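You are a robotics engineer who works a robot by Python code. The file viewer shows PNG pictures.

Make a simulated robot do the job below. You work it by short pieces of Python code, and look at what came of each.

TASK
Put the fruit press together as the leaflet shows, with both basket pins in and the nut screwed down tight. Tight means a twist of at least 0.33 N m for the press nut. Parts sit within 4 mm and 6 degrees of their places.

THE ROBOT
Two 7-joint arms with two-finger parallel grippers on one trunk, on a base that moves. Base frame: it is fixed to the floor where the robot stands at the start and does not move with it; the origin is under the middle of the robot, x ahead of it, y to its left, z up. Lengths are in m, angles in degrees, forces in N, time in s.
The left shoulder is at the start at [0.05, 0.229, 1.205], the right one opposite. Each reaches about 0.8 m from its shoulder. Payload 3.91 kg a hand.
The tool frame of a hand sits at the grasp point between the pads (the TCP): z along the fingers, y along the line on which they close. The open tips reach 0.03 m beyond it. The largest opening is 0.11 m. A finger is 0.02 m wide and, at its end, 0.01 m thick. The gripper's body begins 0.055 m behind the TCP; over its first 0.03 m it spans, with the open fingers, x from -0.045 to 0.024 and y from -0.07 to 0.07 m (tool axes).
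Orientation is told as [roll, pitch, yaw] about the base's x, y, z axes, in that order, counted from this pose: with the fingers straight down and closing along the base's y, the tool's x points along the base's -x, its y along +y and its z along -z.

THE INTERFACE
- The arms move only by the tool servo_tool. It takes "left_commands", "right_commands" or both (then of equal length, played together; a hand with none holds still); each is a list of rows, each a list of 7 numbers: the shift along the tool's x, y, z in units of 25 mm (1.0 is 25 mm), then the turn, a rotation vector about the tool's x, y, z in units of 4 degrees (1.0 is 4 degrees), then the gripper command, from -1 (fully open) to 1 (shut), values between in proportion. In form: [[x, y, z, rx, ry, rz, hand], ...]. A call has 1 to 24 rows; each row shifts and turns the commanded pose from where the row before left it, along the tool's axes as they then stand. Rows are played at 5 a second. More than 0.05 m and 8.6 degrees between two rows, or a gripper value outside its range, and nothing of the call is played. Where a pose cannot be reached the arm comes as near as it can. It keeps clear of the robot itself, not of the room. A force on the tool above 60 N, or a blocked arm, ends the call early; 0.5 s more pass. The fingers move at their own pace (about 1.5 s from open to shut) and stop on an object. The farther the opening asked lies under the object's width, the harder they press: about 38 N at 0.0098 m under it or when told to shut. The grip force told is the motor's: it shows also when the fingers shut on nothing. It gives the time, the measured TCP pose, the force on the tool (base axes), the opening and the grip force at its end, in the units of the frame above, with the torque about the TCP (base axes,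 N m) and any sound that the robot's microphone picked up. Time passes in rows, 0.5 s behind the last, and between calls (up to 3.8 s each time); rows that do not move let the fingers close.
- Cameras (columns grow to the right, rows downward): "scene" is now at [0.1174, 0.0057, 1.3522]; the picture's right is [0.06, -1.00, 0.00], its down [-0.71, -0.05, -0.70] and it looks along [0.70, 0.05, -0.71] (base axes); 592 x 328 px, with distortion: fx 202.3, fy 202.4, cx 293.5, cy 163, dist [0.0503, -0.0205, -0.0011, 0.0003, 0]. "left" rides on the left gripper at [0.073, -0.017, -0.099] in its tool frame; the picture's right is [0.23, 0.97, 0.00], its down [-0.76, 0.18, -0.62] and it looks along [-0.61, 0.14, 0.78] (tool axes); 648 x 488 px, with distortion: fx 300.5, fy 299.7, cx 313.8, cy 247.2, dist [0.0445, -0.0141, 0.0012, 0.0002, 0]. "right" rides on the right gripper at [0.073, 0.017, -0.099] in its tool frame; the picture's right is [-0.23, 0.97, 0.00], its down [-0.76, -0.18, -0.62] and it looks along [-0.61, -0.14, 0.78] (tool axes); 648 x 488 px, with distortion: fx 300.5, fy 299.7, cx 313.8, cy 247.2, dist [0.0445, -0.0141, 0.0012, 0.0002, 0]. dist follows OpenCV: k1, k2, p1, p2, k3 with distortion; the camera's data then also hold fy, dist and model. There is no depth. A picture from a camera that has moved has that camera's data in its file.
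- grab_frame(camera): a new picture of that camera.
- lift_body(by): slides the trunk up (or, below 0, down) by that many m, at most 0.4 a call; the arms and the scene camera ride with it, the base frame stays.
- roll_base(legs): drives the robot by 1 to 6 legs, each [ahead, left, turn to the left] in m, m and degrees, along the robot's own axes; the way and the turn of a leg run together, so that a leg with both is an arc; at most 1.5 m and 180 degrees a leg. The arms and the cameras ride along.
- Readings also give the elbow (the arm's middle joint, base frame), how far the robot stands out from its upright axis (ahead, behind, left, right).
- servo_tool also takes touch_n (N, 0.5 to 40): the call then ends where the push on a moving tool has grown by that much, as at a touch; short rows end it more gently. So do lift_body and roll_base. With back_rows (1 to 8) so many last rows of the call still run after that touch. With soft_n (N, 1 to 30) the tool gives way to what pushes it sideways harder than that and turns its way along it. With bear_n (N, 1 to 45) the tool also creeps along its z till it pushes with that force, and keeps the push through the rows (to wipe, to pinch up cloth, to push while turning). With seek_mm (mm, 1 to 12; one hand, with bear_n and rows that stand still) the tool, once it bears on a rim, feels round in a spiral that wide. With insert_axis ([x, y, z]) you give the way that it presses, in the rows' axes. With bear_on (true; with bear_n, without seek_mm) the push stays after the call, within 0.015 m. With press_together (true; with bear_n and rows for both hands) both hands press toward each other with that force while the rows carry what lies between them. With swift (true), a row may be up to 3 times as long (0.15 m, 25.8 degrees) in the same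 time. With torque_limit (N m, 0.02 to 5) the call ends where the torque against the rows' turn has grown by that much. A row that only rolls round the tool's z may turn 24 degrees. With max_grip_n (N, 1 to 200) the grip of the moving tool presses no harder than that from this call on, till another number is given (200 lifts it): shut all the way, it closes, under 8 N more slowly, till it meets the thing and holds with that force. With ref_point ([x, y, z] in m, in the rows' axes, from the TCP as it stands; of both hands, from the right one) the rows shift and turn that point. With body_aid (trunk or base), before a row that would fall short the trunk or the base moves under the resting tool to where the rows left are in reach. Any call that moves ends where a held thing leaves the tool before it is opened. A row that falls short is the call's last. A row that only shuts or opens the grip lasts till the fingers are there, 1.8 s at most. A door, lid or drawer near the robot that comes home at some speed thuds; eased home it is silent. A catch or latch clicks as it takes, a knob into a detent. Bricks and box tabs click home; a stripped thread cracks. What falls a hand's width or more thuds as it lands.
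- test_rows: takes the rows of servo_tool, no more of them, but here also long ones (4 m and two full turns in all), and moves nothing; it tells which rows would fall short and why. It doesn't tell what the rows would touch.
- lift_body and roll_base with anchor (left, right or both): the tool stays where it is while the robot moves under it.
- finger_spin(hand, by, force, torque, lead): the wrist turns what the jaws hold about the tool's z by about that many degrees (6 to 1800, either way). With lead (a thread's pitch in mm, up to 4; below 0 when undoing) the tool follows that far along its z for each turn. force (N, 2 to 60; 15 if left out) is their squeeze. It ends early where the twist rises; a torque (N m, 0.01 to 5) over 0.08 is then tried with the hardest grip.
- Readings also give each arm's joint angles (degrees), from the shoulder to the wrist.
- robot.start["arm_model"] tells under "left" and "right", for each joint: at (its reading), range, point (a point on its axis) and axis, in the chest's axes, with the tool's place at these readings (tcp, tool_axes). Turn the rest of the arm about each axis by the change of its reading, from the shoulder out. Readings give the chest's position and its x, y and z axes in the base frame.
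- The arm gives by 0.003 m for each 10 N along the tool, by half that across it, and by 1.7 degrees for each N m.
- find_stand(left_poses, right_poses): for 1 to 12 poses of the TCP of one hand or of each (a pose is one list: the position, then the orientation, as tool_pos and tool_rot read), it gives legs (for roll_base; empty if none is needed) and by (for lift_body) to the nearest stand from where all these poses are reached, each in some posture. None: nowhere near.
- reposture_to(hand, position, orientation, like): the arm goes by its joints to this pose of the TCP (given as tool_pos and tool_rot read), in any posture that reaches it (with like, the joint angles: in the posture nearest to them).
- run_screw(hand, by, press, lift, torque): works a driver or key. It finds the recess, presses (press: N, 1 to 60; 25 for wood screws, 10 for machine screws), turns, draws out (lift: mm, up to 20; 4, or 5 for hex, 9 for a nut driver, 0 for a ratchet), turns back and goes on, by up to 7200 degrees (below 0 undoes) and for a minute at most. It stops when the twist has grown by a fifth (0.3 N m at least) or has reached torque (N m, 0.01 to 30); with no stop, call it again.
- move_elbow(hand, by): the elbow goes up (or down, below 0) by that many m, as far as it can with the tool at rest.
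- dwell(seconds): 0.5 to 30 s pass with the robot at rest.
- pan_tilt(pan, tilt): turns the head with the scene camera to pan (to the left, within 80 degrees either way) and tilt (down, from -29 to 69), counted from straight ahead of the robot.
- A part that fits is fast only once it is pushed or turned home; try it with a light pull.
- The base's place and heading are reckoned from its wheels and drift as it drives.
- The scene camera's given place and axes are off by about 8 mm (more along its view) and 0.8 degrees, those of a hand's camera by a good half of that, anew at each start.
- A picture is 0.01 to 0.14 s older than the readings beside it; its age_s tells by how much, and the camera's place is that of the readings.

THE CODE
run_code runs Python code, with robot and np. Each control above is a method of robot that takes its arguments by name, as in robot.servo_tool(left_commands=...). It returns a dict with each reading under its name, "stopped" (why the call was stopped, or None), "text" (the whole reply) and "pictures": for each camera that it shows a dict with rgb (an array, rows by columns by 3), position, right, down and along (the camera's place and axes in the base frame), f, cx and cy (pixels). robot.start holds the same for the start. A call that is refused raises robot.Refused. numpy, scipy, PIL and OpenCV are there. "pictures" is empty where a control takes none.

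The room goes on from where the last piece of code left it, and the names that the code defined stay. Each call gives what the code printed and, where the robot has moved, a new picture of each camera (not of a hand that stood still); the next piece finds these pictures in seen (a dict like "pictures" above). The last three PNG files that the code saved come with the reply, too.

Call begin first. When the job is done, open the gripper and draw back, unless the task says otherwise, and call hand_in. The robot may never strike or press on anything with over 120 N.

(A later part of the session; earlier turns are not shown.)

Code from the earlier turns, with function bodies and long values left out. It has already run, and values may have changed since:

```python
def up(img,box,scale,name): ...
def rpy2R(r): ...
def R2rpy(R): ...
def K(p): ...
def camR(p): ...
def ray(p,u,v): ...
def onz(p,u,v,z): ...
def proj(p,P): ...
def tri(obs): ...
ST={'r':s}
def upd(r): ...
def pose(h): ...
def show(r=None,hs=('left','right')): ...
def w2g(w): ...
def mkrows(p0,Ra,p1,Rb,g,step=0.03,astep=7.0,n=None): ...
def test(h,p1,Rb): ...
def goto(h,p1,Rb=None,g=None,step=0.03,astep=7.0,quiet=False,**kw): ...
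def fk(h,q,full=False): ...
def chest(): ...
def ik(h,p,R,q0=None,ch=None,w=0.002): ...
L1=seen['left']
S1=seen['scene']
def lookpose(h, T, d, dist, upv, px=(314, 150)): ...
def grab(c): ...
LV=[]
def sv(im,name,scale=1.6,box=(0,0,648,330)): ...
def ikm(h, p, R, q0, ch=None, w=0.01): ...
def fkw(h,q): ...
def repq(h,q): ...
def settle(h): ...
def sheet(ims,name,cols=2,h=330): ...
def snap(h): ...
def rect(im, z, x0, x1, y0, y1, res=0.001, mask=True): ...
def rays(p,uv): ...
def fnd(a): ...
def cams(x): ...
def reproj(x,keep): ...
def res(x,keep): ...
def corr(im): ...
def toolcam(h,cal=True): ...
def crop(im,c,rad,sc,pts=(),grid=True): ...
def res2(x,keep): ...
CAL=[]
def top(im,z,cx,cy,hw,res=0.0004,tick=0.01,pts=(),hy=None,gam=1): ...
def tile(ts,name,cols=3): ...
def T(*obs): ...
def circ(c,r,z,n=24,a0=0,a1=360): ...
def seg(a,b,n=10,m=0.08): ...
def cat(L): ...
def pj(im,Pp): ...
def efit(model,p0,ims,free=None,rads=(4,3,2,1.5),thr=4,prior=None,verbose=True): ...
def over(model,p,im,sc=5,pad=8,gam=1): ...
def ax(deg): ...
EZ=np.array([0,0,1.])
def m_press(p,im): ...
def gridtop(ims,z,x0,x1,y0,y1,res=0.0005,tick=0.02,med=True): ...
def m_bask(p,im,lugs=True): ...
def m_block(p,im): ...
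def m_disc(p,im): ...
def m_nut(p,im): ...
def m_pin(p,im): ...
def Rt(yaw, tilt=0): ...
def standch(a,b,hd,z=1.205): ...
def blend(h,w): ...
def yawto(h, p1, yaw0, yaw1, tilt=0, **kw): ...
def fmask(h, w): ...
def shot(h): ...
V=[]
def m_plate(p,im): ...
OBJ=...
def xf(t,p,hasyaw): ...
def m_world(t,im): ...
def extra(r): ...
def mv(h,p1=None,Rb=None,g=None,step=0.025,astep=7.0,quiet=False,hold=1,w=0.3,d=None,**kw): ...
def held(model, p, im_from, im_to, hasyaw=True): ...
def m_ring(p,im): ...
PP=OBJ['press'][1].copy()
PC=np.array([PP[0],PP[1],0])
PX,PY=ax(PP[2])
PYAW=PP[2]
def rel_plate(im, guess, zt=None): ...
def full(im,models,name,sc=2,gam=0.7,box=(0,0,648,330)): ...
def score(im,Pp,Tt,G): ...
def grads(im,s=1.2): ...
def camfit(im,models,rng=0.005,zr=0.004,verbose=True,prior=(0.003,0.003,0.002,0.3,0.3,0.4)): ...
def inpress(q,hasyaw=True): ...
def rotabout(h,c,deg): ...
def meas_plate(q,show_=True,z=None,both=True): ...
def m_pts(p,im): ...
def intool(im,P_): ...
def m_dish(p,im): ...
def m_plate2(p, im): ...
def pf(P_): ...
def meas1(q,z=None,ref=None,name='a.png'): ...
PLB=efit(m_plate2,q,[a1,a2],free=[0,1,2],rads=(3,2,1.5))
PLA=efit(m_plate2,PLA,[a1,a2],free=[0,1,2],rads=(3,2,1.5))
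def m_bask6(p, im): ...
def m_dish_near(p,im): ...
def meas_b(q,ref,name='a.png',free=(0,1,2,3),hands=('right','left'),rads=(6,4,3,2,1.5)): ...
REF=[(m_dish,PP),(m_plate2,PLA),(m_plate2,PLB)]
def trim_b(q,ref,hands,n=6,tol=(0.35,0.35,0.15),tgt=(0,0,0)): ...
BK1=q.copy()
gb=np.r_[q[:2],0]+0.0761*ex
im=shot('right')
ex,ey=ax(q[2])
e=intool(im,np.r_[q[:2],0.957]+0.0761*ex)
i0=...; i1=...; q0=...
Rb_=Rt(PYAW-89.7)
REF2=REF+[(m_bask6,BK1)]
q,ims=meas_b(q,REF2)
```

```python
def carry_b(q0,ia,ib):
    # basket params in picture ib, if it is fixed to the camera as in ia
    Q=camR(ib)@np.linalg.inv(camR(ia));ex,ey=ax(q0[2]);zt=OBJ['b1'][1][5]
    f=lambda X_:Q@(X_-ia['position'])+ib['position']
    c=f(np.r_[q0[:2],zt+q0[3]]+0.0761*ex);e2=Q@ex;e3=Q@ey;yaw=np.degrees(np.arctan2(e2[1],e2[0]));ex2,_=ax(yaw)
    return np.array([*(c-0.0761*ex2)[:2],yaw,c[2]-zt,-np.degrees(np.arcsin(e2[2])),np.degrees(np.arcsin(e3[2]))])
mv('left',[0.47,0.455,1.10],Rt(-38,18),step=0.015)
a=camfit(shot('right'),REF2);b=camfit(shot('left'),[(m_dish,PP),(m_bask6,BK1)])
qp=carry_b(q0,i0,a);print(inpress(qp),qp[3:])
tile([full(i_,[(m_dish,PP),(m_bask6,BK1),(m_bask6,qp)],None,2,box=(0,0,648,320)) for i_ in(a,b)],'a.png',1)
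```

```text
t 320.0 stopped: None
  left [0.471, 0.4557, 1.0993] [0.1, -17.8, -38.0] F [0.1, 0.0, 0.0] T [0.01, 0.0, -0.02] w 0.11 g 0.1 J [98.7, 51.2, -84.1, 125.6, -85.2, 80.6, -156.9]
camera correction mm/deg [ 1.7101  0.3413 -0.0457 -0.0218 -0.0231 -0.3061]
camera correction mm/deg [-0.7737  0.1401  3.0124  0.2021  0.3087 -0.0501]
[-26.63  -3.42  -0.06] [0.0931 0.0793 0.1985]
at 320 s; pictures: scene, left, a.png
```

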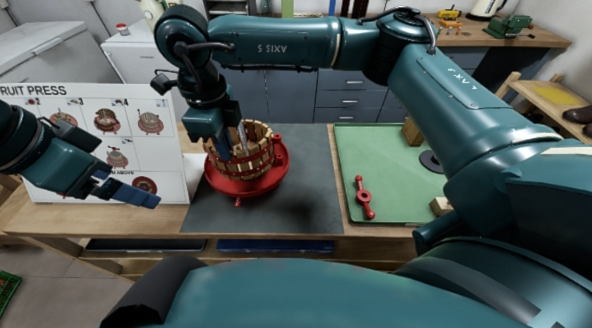

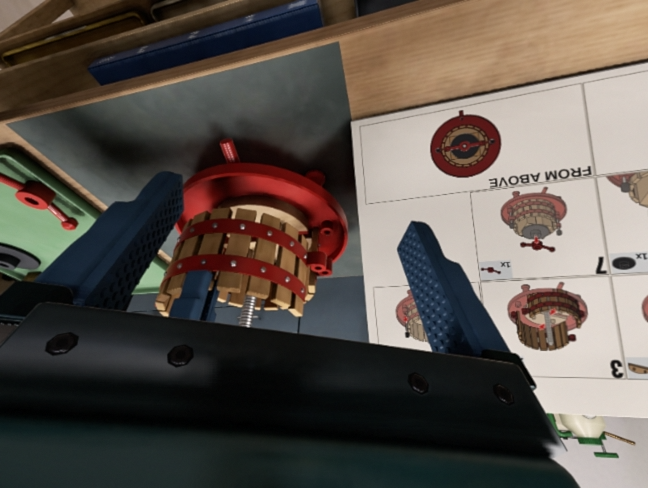

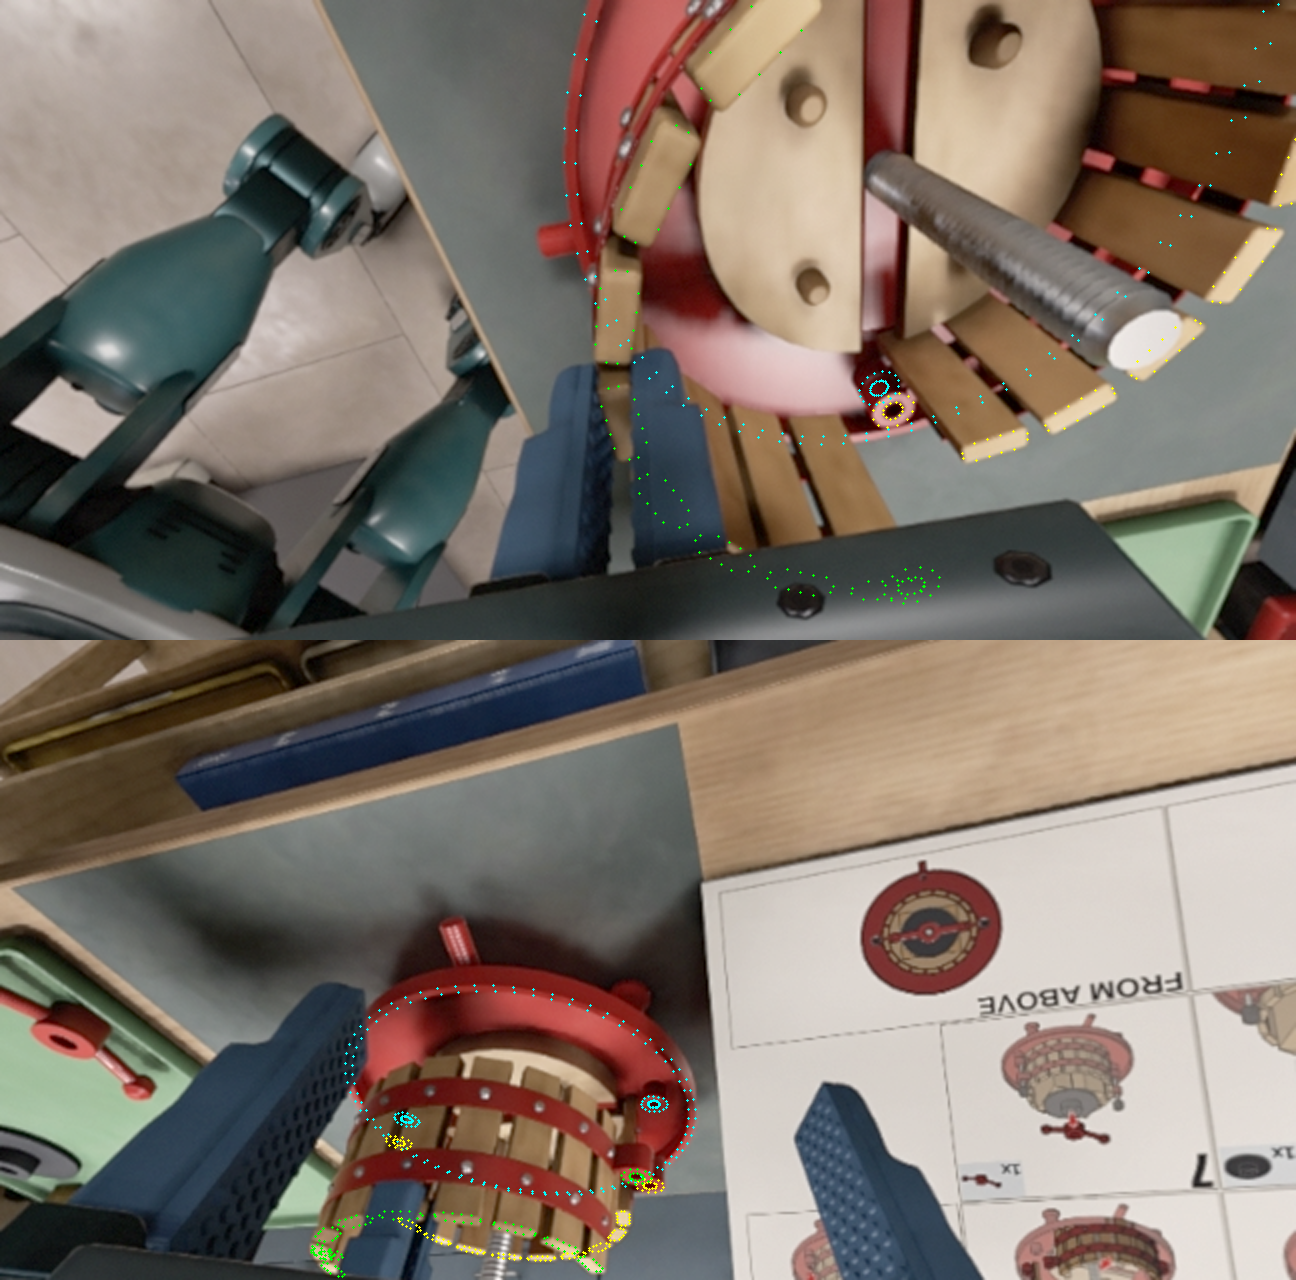

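```python
def meas_b2(name='a.png'):
    a=camfit(shot('right'),[(m_dishR,PP),(m_plate2,PLA),(m_plate2,PLB),(m_bask6,BK1)],verbose=False);b=camfit(shot('left'),[(m_dishL,PP)],verbose=False)
    qp=carry_b(q0,i0,a);ql=efit(m_baskL,qp,[b],free=[0,1,2],rads=(3,2,1.5),prior=[0.002,0.002,0.5,1,1,1],verbose=False)
    print('right',inpress(qp),qp[3:],'left',inpress(ql),(a['dt'][:3]*1e3).round(1),(b['dt'][:3]*1e3).round(1))
    if name: tile([full(a,[(m_dish,PP),(m_bask6,BK1),(m_bask6,qp)],None,2,box=(0,0,648,320)),full(b,[(m_dish,PP),(m_bask6,BK1),(m_bask6,qp)],None,5,box=(140,130,400,320))],name,1)
    return qp,ql
def m_dishR(p,im):
    Pp,Tt=m_dish(p,im);k=((Pp-PC)@PX<-0.03);return Pp[k],Tt[k]
def m_dishL(p,im):
    Pp,Tt=m_dish(p,im);k=((Pp-PC)@PX<-0.05)|((Pp-PC)@PY>0.08);return Pp[k],Tt[k]
m_baskL=m_bask6
mv('right',d=0.0034*PY,w=0,quiet=True)
r=mv('right',d=-0.0495*EZ,step=0.005,touch_n=3,w=0)
qp,ql=meas_b2(None)
if not r['stopped']:
    e=inpress(qp);r=mv('right',d=(-e[0]-7)/1e3*PX-e[1]/1e3*PY,step=0.003,touch_n=3,w=0)
    qp,ql=meas_b2()
```

```text
t 323.1 stopped: None
  right [0.559, 0.3081, 1.0212] [0.1, 0.0, -104.7] F [-0.3, -0.2, -3.3] T [0.03, 0.03, -0.01] w 0.0078 g 38.0 J [90.1, 21.0, -89.3, 97.7, -89.9, 90.9, 15.8]
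right [-26.7    1.91  -0.14] [ 0.0444 -0.0692  0.3218] left [-25.47   2.44   0.23] [3.  1.5 0.9] [ 4.2  2.1 -2.2]
t 325.1 stopped: None
  right [0.5771, 0.3012, 1.0213] [0.1, 0.0, -104.7] F [-0.5, 0.2, -2.7] T [0.03, 0.04, 0.0] w 0.0078 g 38.0 J [90.1, 22.0, -89.2, 95.1, -90.0, 90.9, 12.2]
right [-7.09 -0.22  0.04] [0.0438 0.0247 0.147 ] left [-7.93  0.62  0.32] [ 2.   0.2 -0.4] [-0.3  0.2  0.7]
at 325 s; pictures: scene, right, a.png
```

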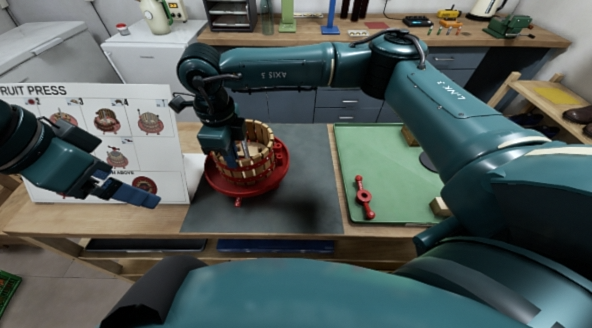

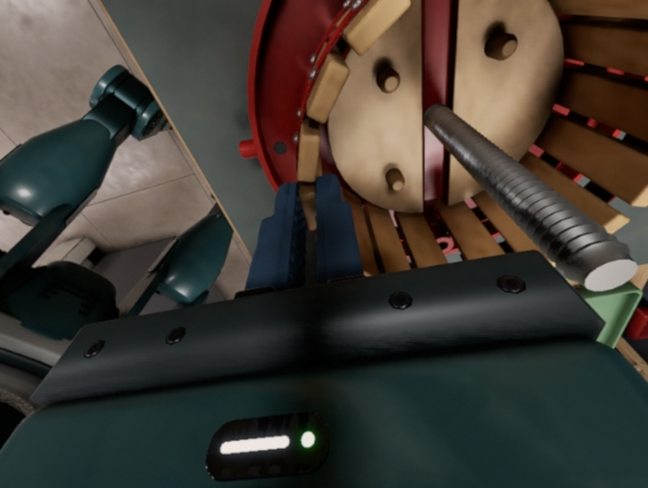

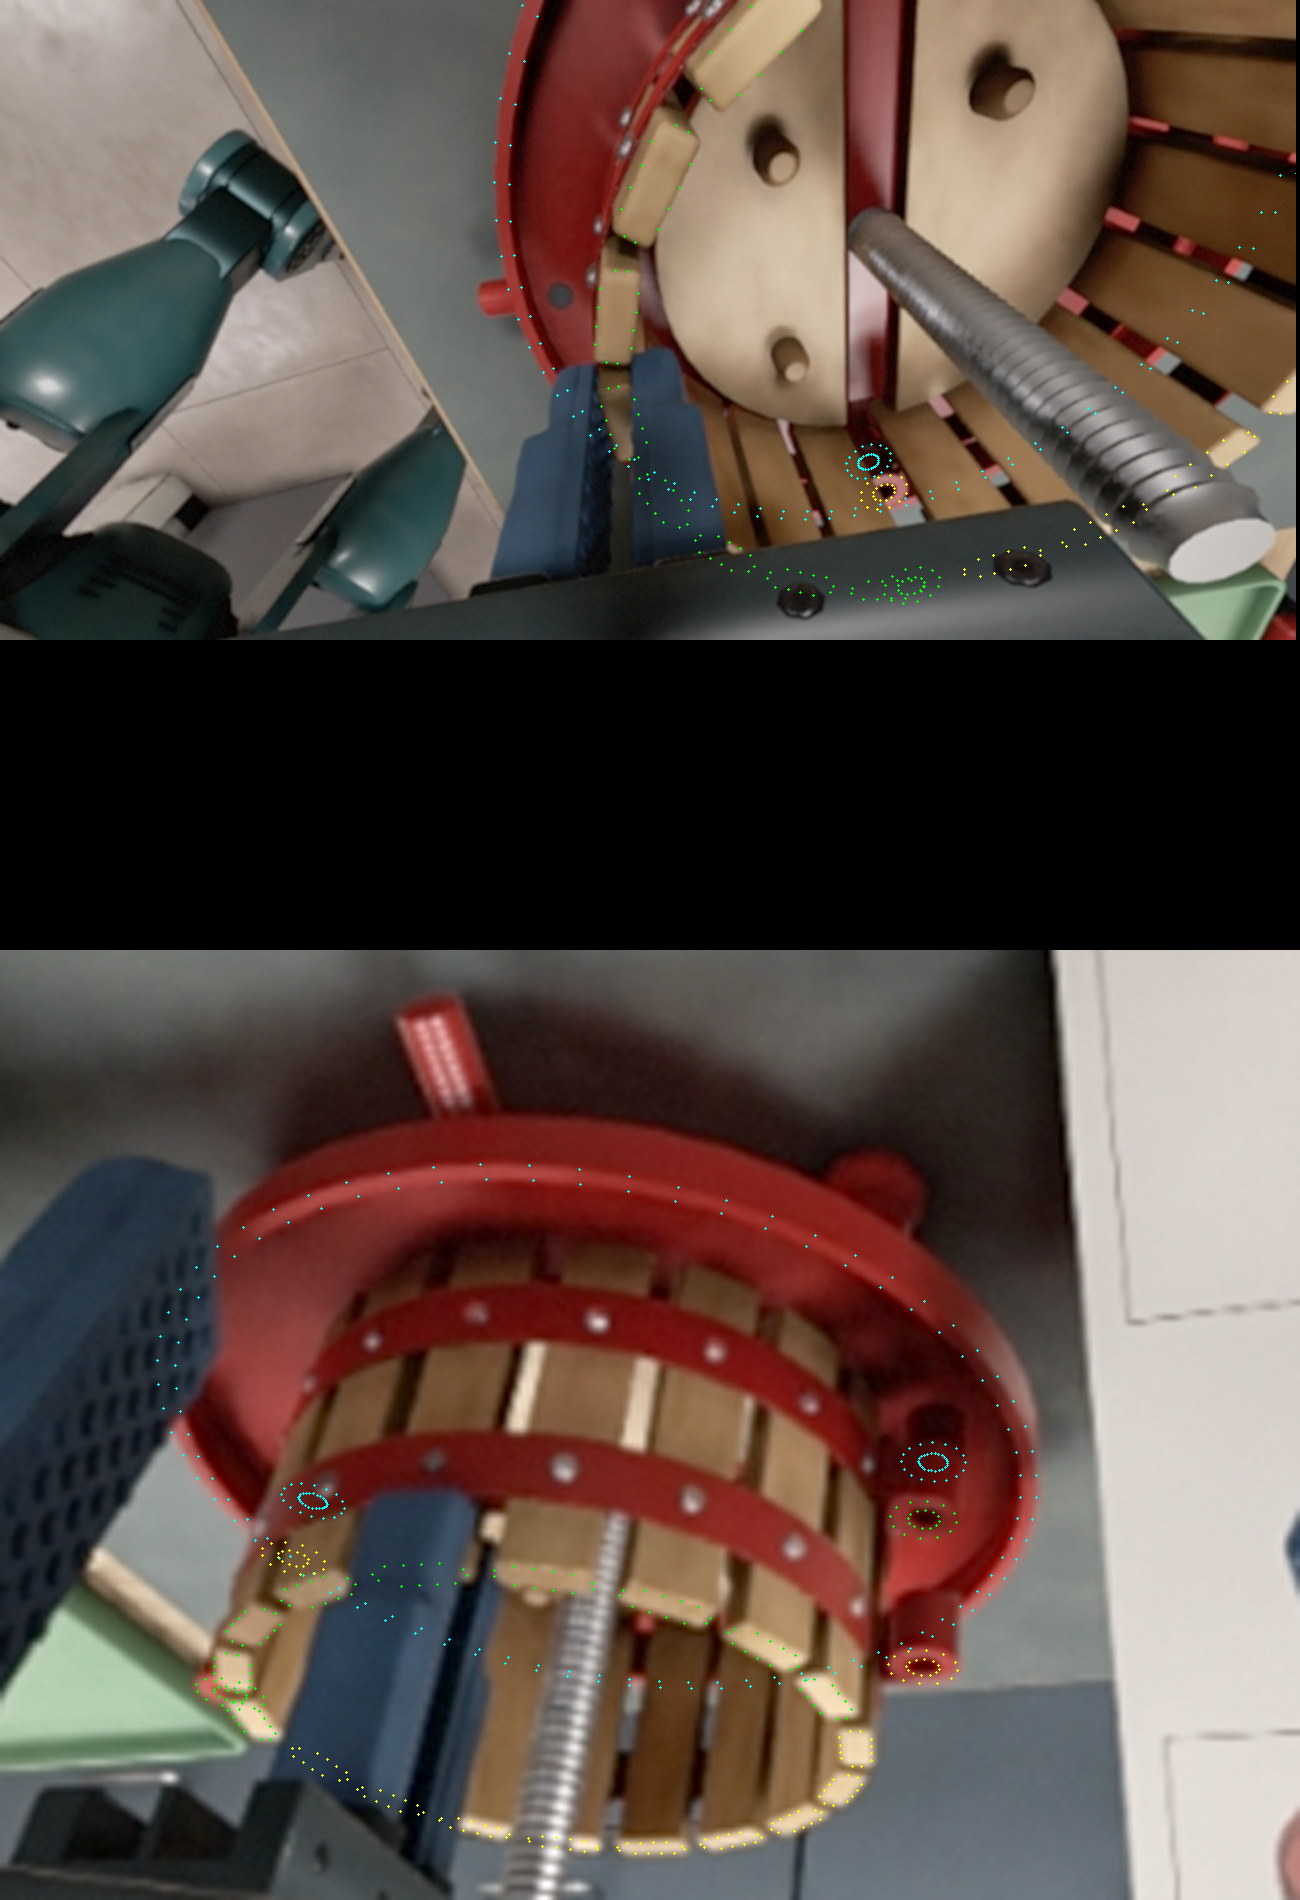

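```python
def meas_b2(name='a.png'):
    a=camfit(shot('right'),[(m_dishR,PP),(m_plate2,PLA),(m_plate2,PLB),(m_bask6,BK1)],verbose=False);b=camfit(shot('left'),[(m_dishL,PP),(m_bask6,BK1)],verbose=False,rng=0.002,zr=0.002)
    qp=carry_b(q0,i0,a);ql=efit(m_bask6,qp,[b],free=[0,1,2],rads=(3,2,1.5),prior=[0.002,0.002,0.5,1,1,1],verbose=False)
    print('right',inpress(qp),qp[3:],'left',inpress(ql),(a['dt'][:3]*1e3).round(1),(b['dt'][:3]*1e3).round(1))
    if name: tile([full(a,[(m_dish,PP),(m_plate2,PLA),(m_plate2,PLB),(m_bask6,qp)],None,2,box=(0,0,648,320)),full(b,[(m_dish,PP),(m_bask6,BK1),(m_bask6,qp)],None,4,box=(140,160,400,320))],name,1)
    return qp,ql
r=mv('right',d=0.0062*PX-0.002*EZ,step=0.002,touch_n=3,w=0)
qp,ql=meas_b2(None)
for it in range(5):
    e=0.65*inpress(qp)+0.35*inpress(ql)
    if (np.abs(e)<(0.4,0.4,0.25)).all():break
    p1,R1=rotabout('right',qp[:2],-0.6*e[2]);r=mv('right',p1-0.6*(e[0]*PX+e[1]*PY)/1e3,R1,w=0,quiet=True,hold=2);print(r['right_force'])
    qp,ql=meas_b2(None)
r=mv('right',d=[0,0,-(qp[3]-0.0402)-0.0004],step=0.001,w=0,hold=2)
qp,ql=meas_b2()
```

```text
t 326.3 stopped: None
  right [0.5836, 0.2994, 1.0188] [0.1, 0.0, -104.8] F [0.3, 0.9, -2.1] T [0.01, 0.04, -0.05] w 0.0078 g 38.6 J [89.9, 22.3, -89.3, 94.2, -90.2, 90.7, 11.1]
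right [-1.13 -1.12 -0.05] [0.0415 0.0079 0.0775] left [-1.93 -0.75  0.01] [ 1.8 -0.   0.6] [-0.3  1.1  0.3]
[-0.6, -0.1, -1.8]
right [-0.05 -0.05 -0.01] [ 0.0416 -0.004   0.0894] left [-0.96  0.35  0.16] [1.9 0.6 0.2] [-0.5  0.8  0.9]
t 327.9 stopped: None
  right [0.5852, 0.3004, 1.0181] [0.1, 0.0, -104.7] F [-0.1, -0.4, -2.6] T [0.02, 0.04, 0.02] w 0.0078 g 37.7 J [89.8, 22.1, -89.4, 93.8, -90.3, 90.7, 10.9]
right [-0.23 -0.02  0.01] [0.0408 0.0371 0.041 ] left [-0.99  0.41 -0.06] [ 0.6 -0.1  0.3] [0.2 1.8 0.3]
at 328 s; pictures: scene, right, a.png
```

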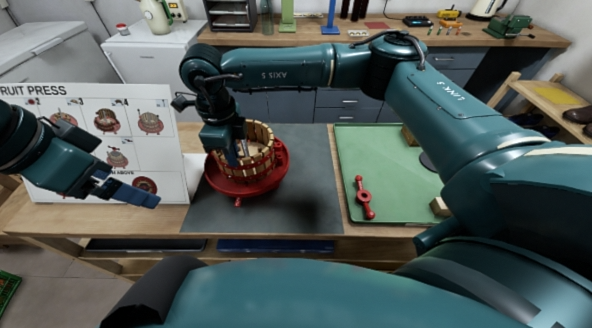

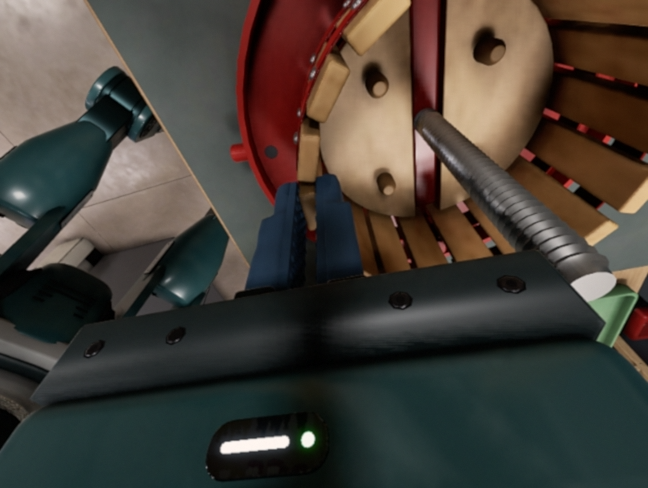

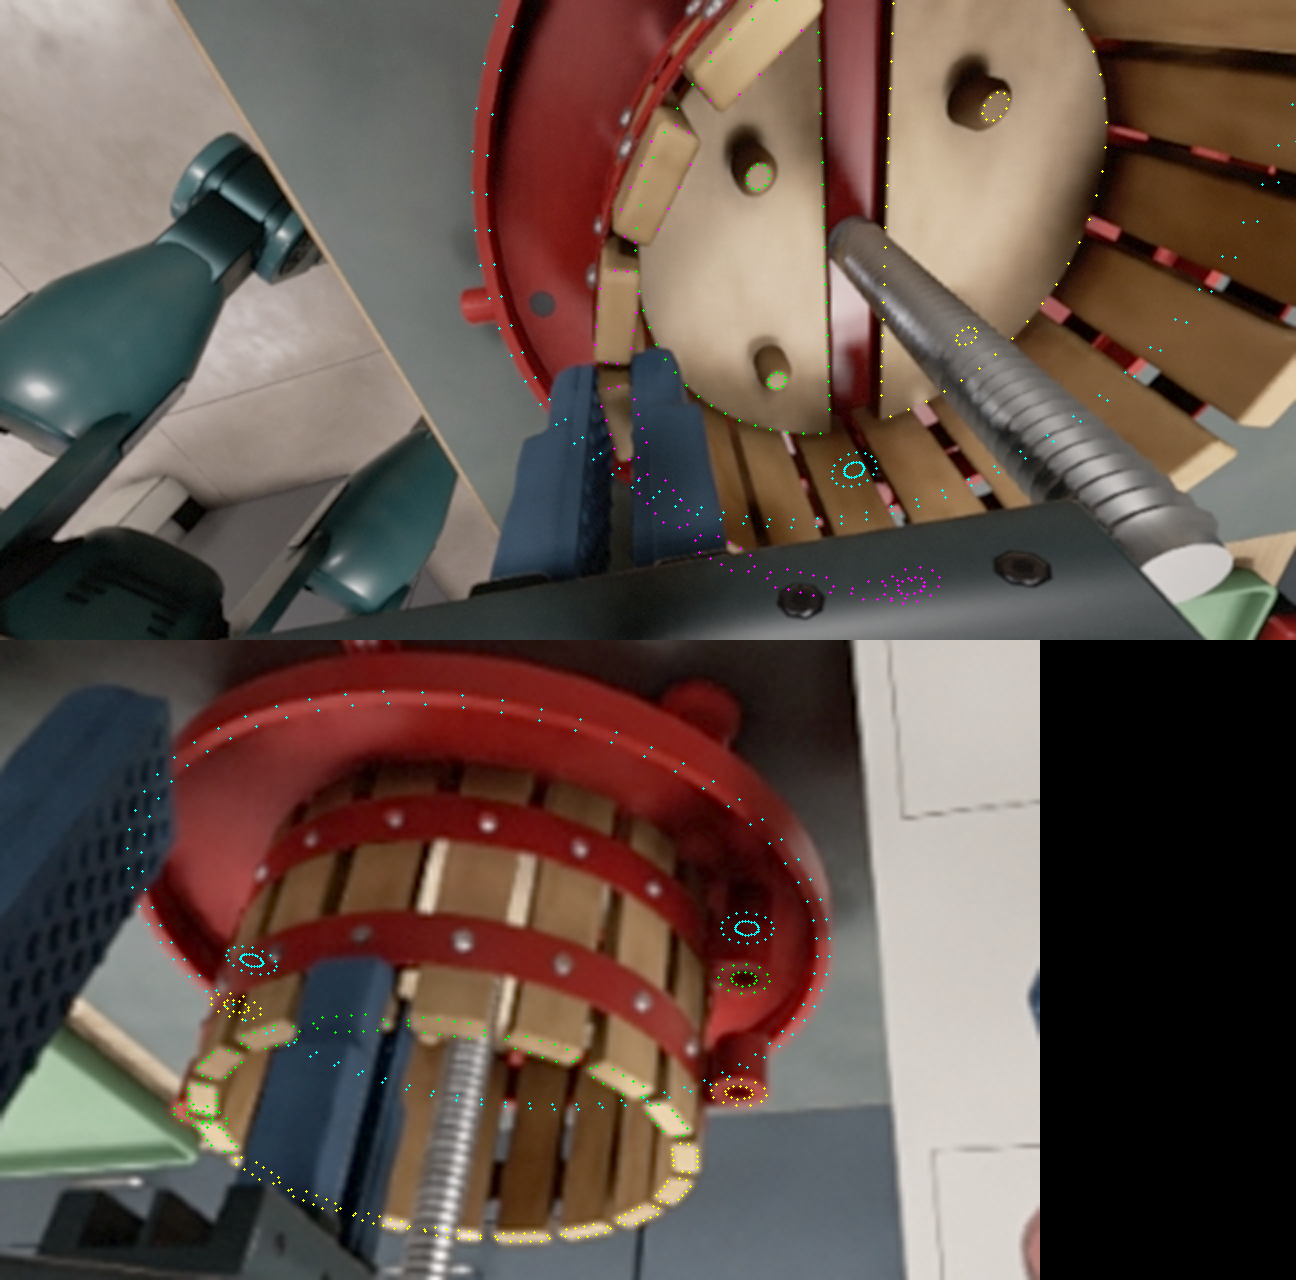

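```python
r=mv('right',d=[0,0,-0.001],step=0.001,w=0,hold=2)
qp,ql=meas_b2(None)
mv('right',g=w2g(0.028),hold=4)
mv('right',d=[0,0,0.04],step=0.007,quiet=True)
mv('left',[0.39,0.56,1.19],Rt(5),quiet=True)
mv('right',PC-0.07*PX+1.125*EZ,g=-1,quiet=True)
BK2=qp.copy();BK2[3:]=[0.0402,0,0]
def m_rim(p,im):
    cx,cy,yaw,ds,zs,rh,ro,zr,ri=p[:9];c=np.array([cx,cy,0]);Pp,Tt=cat([circ(c,ro,zr,80),circ(c,ri,zr,80)]);return Pp,Tt
def m_spin(p,im): return circ(p[:2],p[13],p[12],20)
VV=[]
for P_,yw in((PC-0.03*PX+1.14*EZ,-15),(PC-0.05*PY+1.14*EZ,-100),(PC+0.03*PX+1.14*EZ,-195)):
    mv('right',P_,Rt(yw),quiet=True);VV.append(camfit(shot('right'),[(m_rim,PP),(m_spin,PP),(m_plate2,PLA),(m_plate2,PLB)],rng=0.003,zr=0.002))
for nm,B in(('far',BK1),('near',BK2)):
    for v in VV: print(nm,inpress(efit(m_bask6,B,[v],free=[0,1,2],rads=(3,2,1.5),verbose=False)))
    B[:]=efit(m_bask6,B,VV,free=[0,1,2,3],rads=(3,2,1.5),verbose=False);print(nm,'all',inpress(B),B[3])
tile([full(v,[(m_dish,PP),(m_bask6,BK1),(m_bask6,BK2)],None,2,box=(130,0,520,300)) for v in VV],'a.png',2)
```

```text
t 328.6 stopped: None
  right [0.5851, 0.3005, 1.0176] [0.2, 0.2, -104.7] F [-0.9, 0.1, -0.4] T [0.04, -0.03, -0.02] w 0.0078 g 38.4 J [89.8, 22.2, -89.4, 94.0, -90.4, 90.5, 10.9]
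right [-0.35  0.17 -0.02] [0.0404 0.1636 0.0076] left [-0.83  0.31 -0.01] [1.6 0.6 0.4] [-0.4  1.5  0.5]
t 330.2 stopped: None
  right [0.5838, 0.2993, 1.0163] [0.2, 0.1, -104.7] F [-0.8, 0.6, -0.3] T [0.01, 0.0, 0.0] w 0.028 g 0.0 J [89.7, 22.2, -89.5, 93.9, -90.5, 90.4, 10.9]
camera correction mm/deg [ 0.9397  0.9965  0.2704 -0.1193 -0.0642 -0.6425]
camera correction mm/deg [ 0.9555 -0.06    0.0234 -0.0156 -0.01   -0.0238]
camera correction mm/deg [2.1312 0.2761 0.2113 0.0063 0.1135 0.232 ]
far [-0.2   0.03 -0.07]
far [-0.12 -0.11 -0.11]
far [ 0.13  0.08 -0.12]
far all [-0.01  0.01 -0.11] 0.04017876687215073
near [-0.37  0.2   0.13]
near [-0.35  0.25 -0.02]
near [-0.2   0.26  0.04]
near all [-0.31  0.26  0.08] 0.04036000128590757
at 344 s; pictures: scene, right, left, a.png
```

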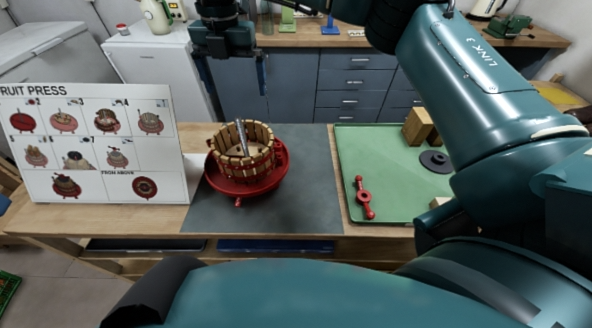

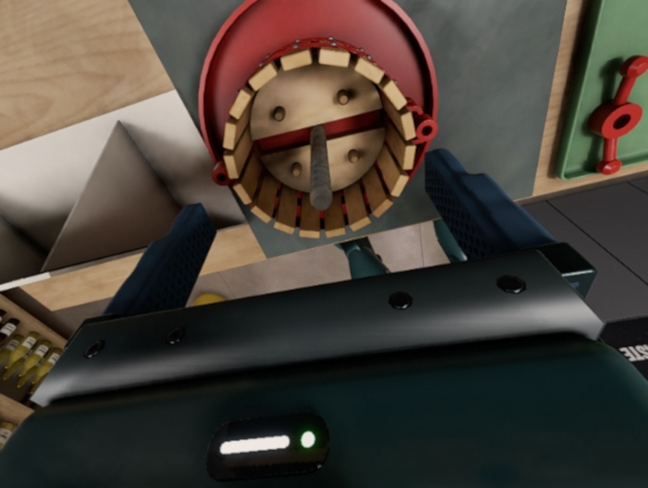

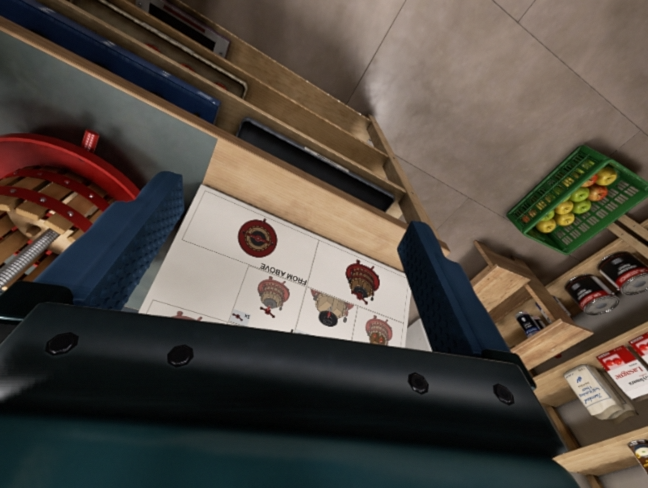

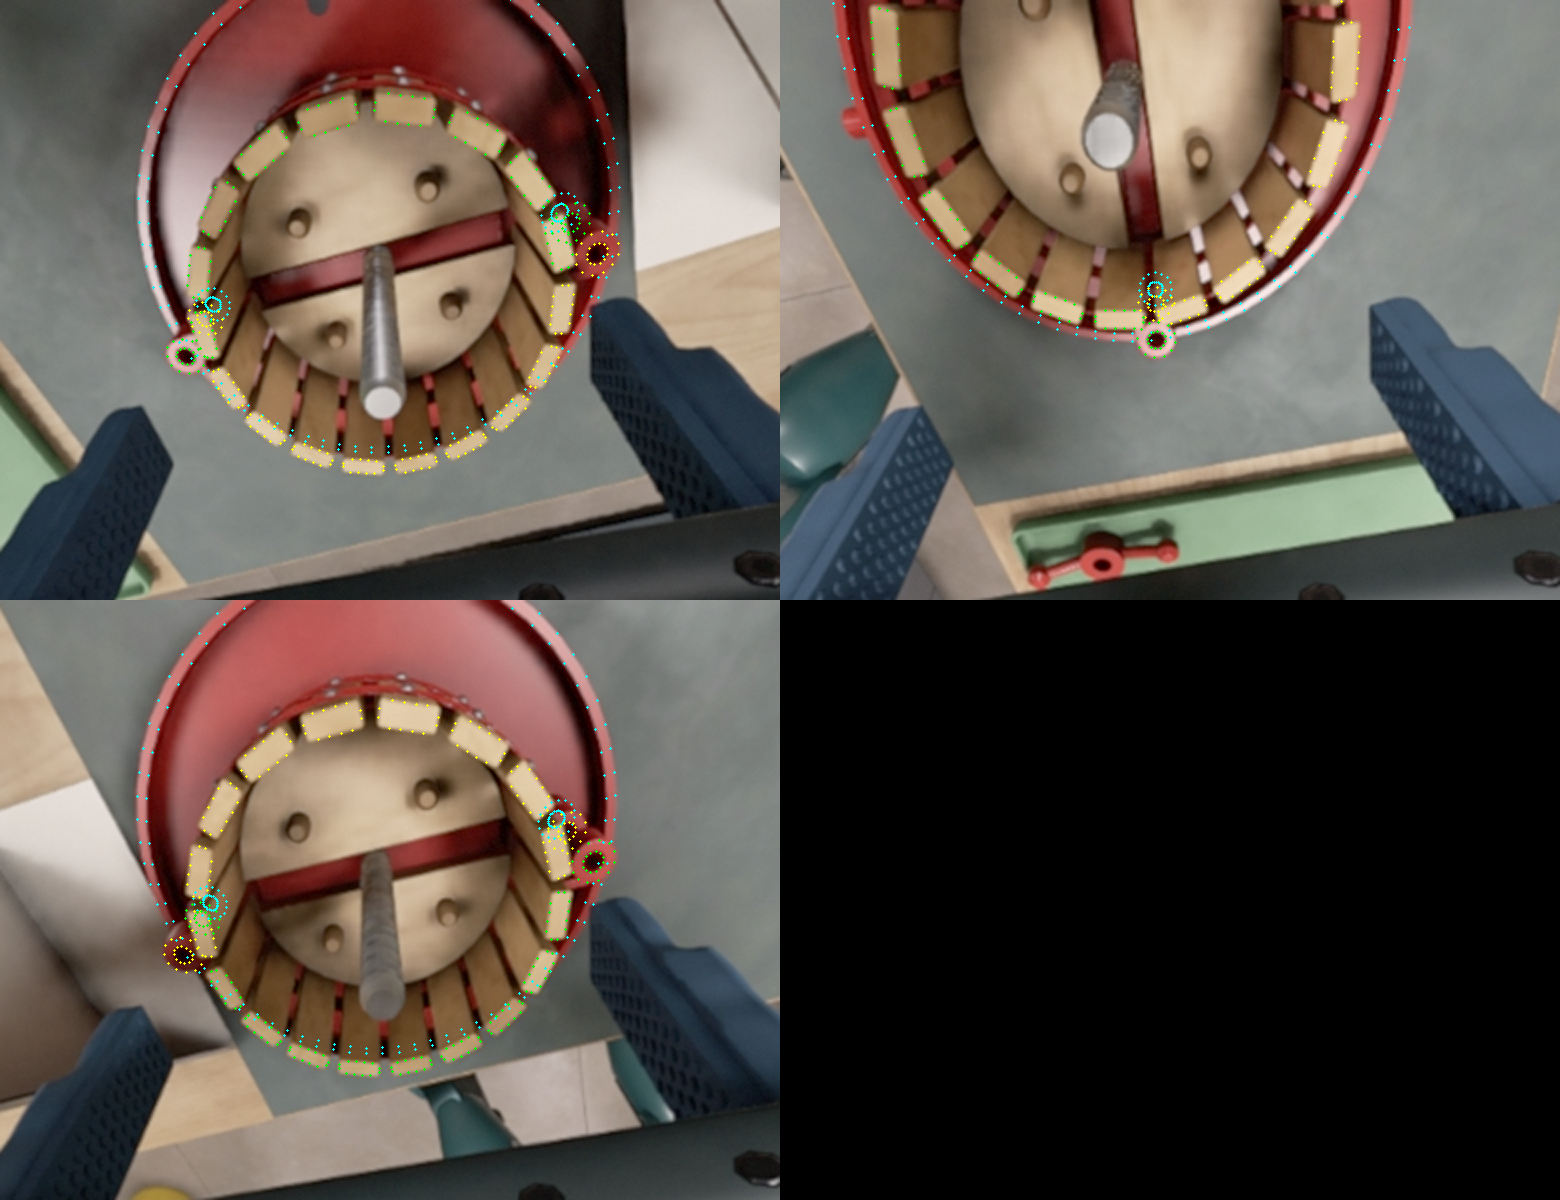

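```python
def sil(a,b,r,im,n=8,m=0.05):
    a=np.array(a,float);b=np.array(b,float);u=(b-a)/np.linalg.norm(b-a);v=im['position']-a;v=v-u*(v@u);D=np.linalg.norm(v);v/=D;w=np.cross(u,v)
    c=r/D;s_=np.sqrt(1-c*c);return cat([seg(a+r*(c*v+sg*s_*w),b+r*(c*v+sg*s_*w),n,m) for sg in(-1,1)])
def m_pin3(p,im):
    x_,y_,z_,lx,ly,rt,rh,rs,L0,L1=p;t=np.array([x_,y_,z_]);u=np.array([np.radians(lx),np.radians(ly),-1.])
    return cat([circ(t,rt,z_,14),sil(t+u*0.004,t+u*0.017,rh,im,5),sil(t+u*L0,t+u*L1,rs,im,12)])
VP=[]
mv('right',[0.62,0.0,1.14],Rt(-190),g=w2g(0.05),quiet=True)
for P_,yw in(([0.51,-0.255,1.07],-190),([0.47,-0.19,1.06],-120),([0.44,-0.17,1.05],-80)):
    mv('right',P_,Rt(yw));VP.append(shot('right'))
sheet(VP,'a.png')
```

```text
t 350.3 stopped: None
  right [0.5081, -0.2529, 1.0701] [0.2, 0.0, 170.2] F [-0.3, 0.2, -0.2] T [0.02, -0.04, 0.02] w 0.0506 g 0.1 J [103.8, 111.4, -89.9, 107.3, -91.2, 104.0, 19.9]
t 352.6 stopped: None
  right [0.471, -0.1882, 1.0607] [0.1, 0.1, -120.0] F [-0.6, 0.1, 0.0] T [0.01, 0.01, -0.01] w 0.0506 g 0.1 J [95.9, 116.2, -84.9, 124.1, -86.5, 99.9, -37.7]
t 354.1 stopped: None
  right [0.439, -0.1714, 1.0517] [-0.1, -0.2, -80.2] F [0.4, -0.6, -0.1] T [-0.01, 0.01, 0.03] w 0.0506 g 0.1 J [95.4, 121.1, -84.4, 131.7, -85.4, 99.6, -74.7]
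at 354 s; pictures: scene, right, a.png
```

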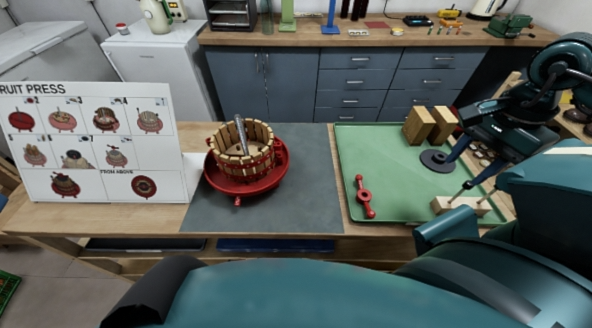

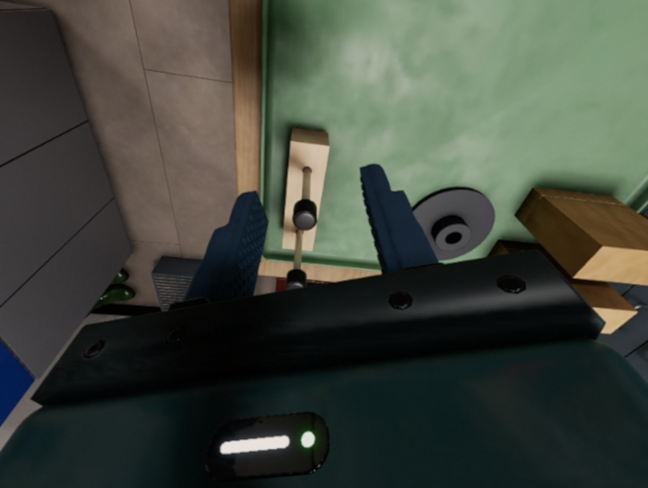

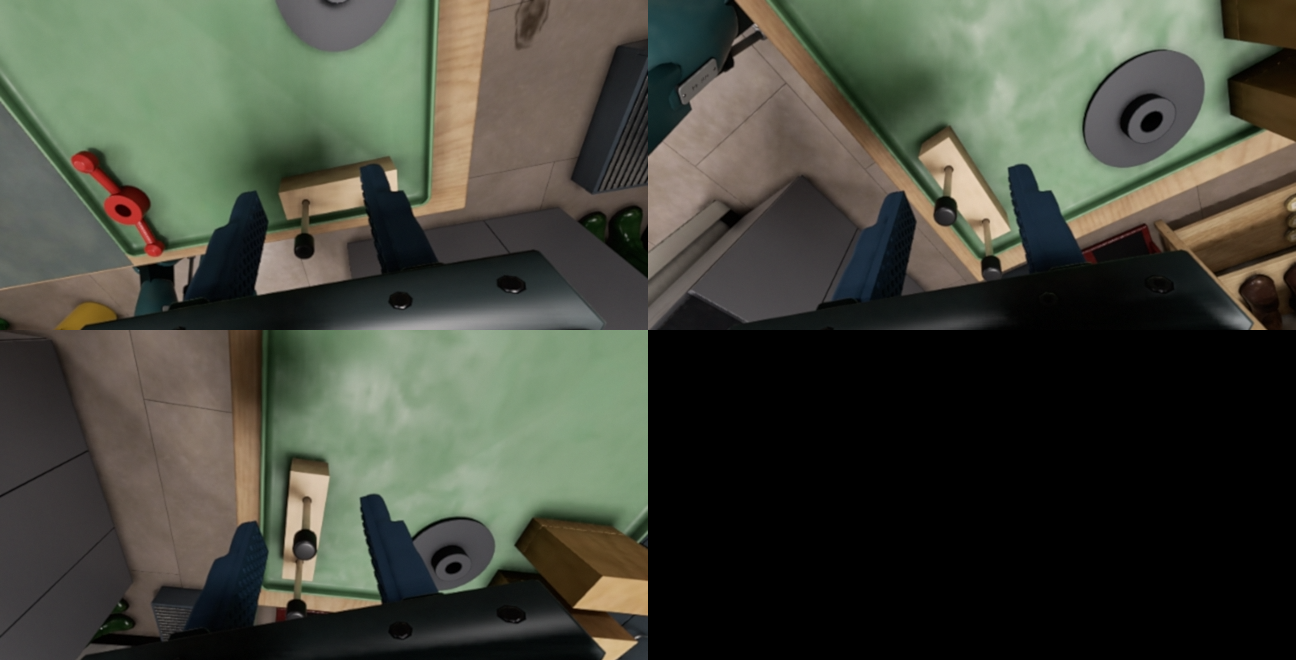

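```python
pr_=[0.003,0.003,0.002,2,2,0.001,0.001,0.0005,1,1]
p1_=efit(m_pin3,[0.4325,-0.213,0.982,0,0,0.007,0.009,0.003,0.036,0.08],VP+[CAL[k] for k in(0,1,2,7,12)]+[V[1],i0,i1],free=range(8),rads=(3,2,1.5),prior=pr_)
p2_=efit(m_pin3,[0.4188,-0.281,0.982,0,0,0.007,0.009,0.003,0.036,0.08],VP+[CAL[k] for k in(0,1,2,7)]+[V[1]],free=range(8),rads=(3,2,1.5),prior=pr_)
tile([over(m_pin3,p1_,v,sc=8,pad=14,gam=0.7) for v in VP+[i1]]+[over(m_pin3,p2_,v,sc=8,pad=14,gam=0.7) for v in(VP[1],V[1])],'a.png',3)
```

```text
fit [ 0.4327 -0.2137  0.9807  0.0886  0.2824  0.0077  0.0086  0.0034  0.036
  0.08  ] n 427 med 0.4
fit [ 0.4182 -0.2831  0.9795 -0.1882  0.2643  0.0079  0.0086  0.0033  0.036
  0.08  ] n 294 med 0.38
at 354 s; pictures: a.png
```

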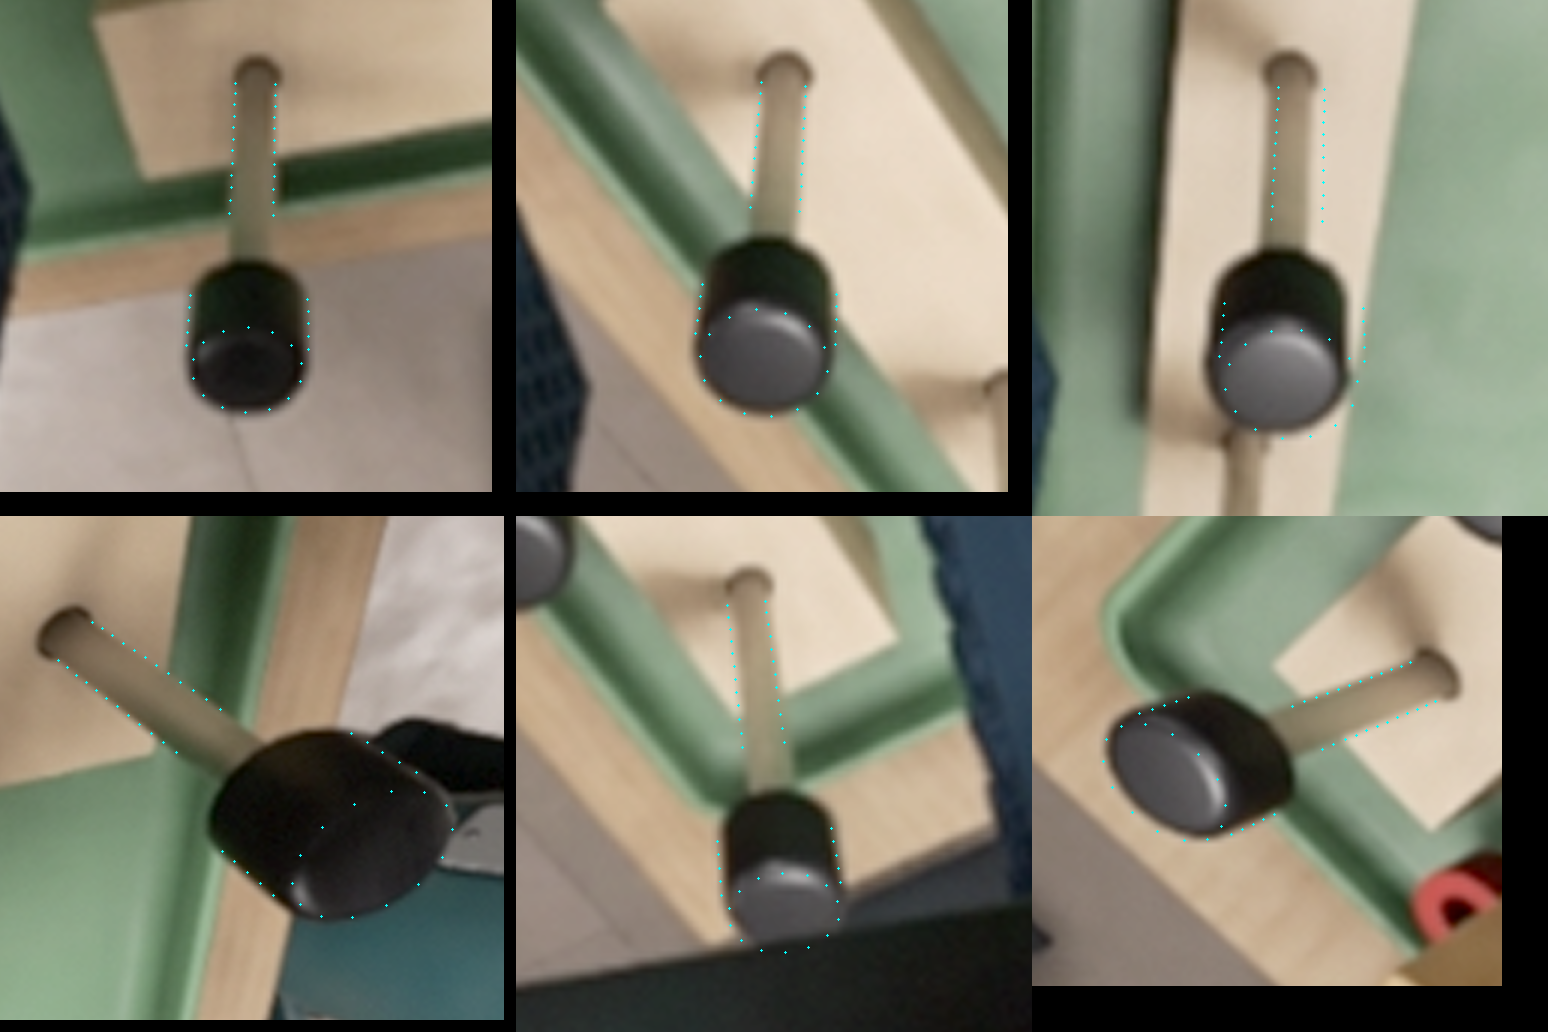

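```python
def ch_(im,h):
    o=dict(im);o['hand']=h;return corr(o)
l1=ch_(L1,'left');lv0=ch_(LV[0],'left')
tile([crop(l1,(385,150),20,10),crop(lv0,(503,2),20,10),crop(VV[2],(45,272),40,5),crop(ims[1],(400,320),100,2)],'a.png',2)
print('BR',tri([(CAL[13],429.5,87),(CAL[14],463,187),(CAL[15],444,178),(l1,340,335)]))
# right edge of the board as a line: planes through it from several cameras
def plane(im,a,b):
    o,d1=ray(im,*a);_,d2=ray(im,*b);n=np.cross(d1,d2);n/=np.linalg.norm(n);return n,n@o
pl=[plane(l1,(340,335),(385,150)),plane(CAL[13],(429.5,87),(433,240)),plane(CAL[15],(444,178),(425,260))]
for z in(0.86,1.0,1.08,1.12):
    A=np.array([n[:2] for n,_ in pl]);b_=np.array([c-n[2]*z for n,c in pl]);print(z,np.linalg.lstsq(A[:2],b_[:2],rcond=None)[0])
print('TR',tri([(l1,385,150),(S1,164,64)]))
for yw in(-285,-275,-265): print(yw,ikm('right',PC+0.094*PY+1.03*EZ,Rt(yw),[100,10,-95,60,-80,90,160]),ikm('right',PC+0.094*PY+1.13*EZ,Rt(yw),[100,10,-95,60,-80,90,160]))
print(ikm('right',PC+0.094*PY+1.03*EZ,Rt(-15,30),[100,10,-95,60,-80,90,-90]),ikm('right',PC+0.094*PY+1.13*EZ,Rt(-15,30),[100,10,-95,60,-80,90,-90]))
```

```text
BR (array([0.5696, 0.4453, 0.8669]), [0.0, 0.001, 0.0018, 0.0023])
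0.86 [0.5635 0.4454]
1.0 [0.6457 0.4304]
1.08 [0.6927 0.4218]
1.12 [0.7162 0.4175]
TR (array([0.7149, 0.4193, 1.1261]), [0.0003, 0.0003])
-285 (array([  99.,    1., -106.,   52.,  -73.,   84.,  168.]), 0.0, 0.0, array([0.528, 0.112, 1.248])) (array([ 110.,   -1., -109.,   46.,  -62.,   91.,  163.]), 0.0, 0.0, array([0.51 , 0.123, 1.304]))
-275 (array([  98.,    2., -104.,   52.,  -75.,   85.,  158.]), 0.0, 0.0, array([0.529, 0.111, 1.243])) (array([ 109.,   -1., -106.,   46.,  -65.,   92.,  154.]), 0.0, 0.0, array([0.513, 0.122, 1.299]))
-265 (array([  98.,    2., -102.,   52.,  -76.,   85.,  148.]), 0.0, 0.0, array([0.53 , 0.111, 1.24 ])) (array([ 109.,   -1., -105.,   46.,  -66.,   93.,  144.]), 0.0, 0.0, array([0.513, 0.121, 1.298]))
(array([ 100.,    3., -107.,   73., -105.,   83.,  -78.]), 0.0, 0.0, array([0.53 , 0.105, 1.253])) (array([ 112.,    2., -106.,   70.,  -94.,   87.,  -84.]), 0.0, 0.0, array([0.513, 0.104, 1.314]))
at 354 s; pictures: a.png
```

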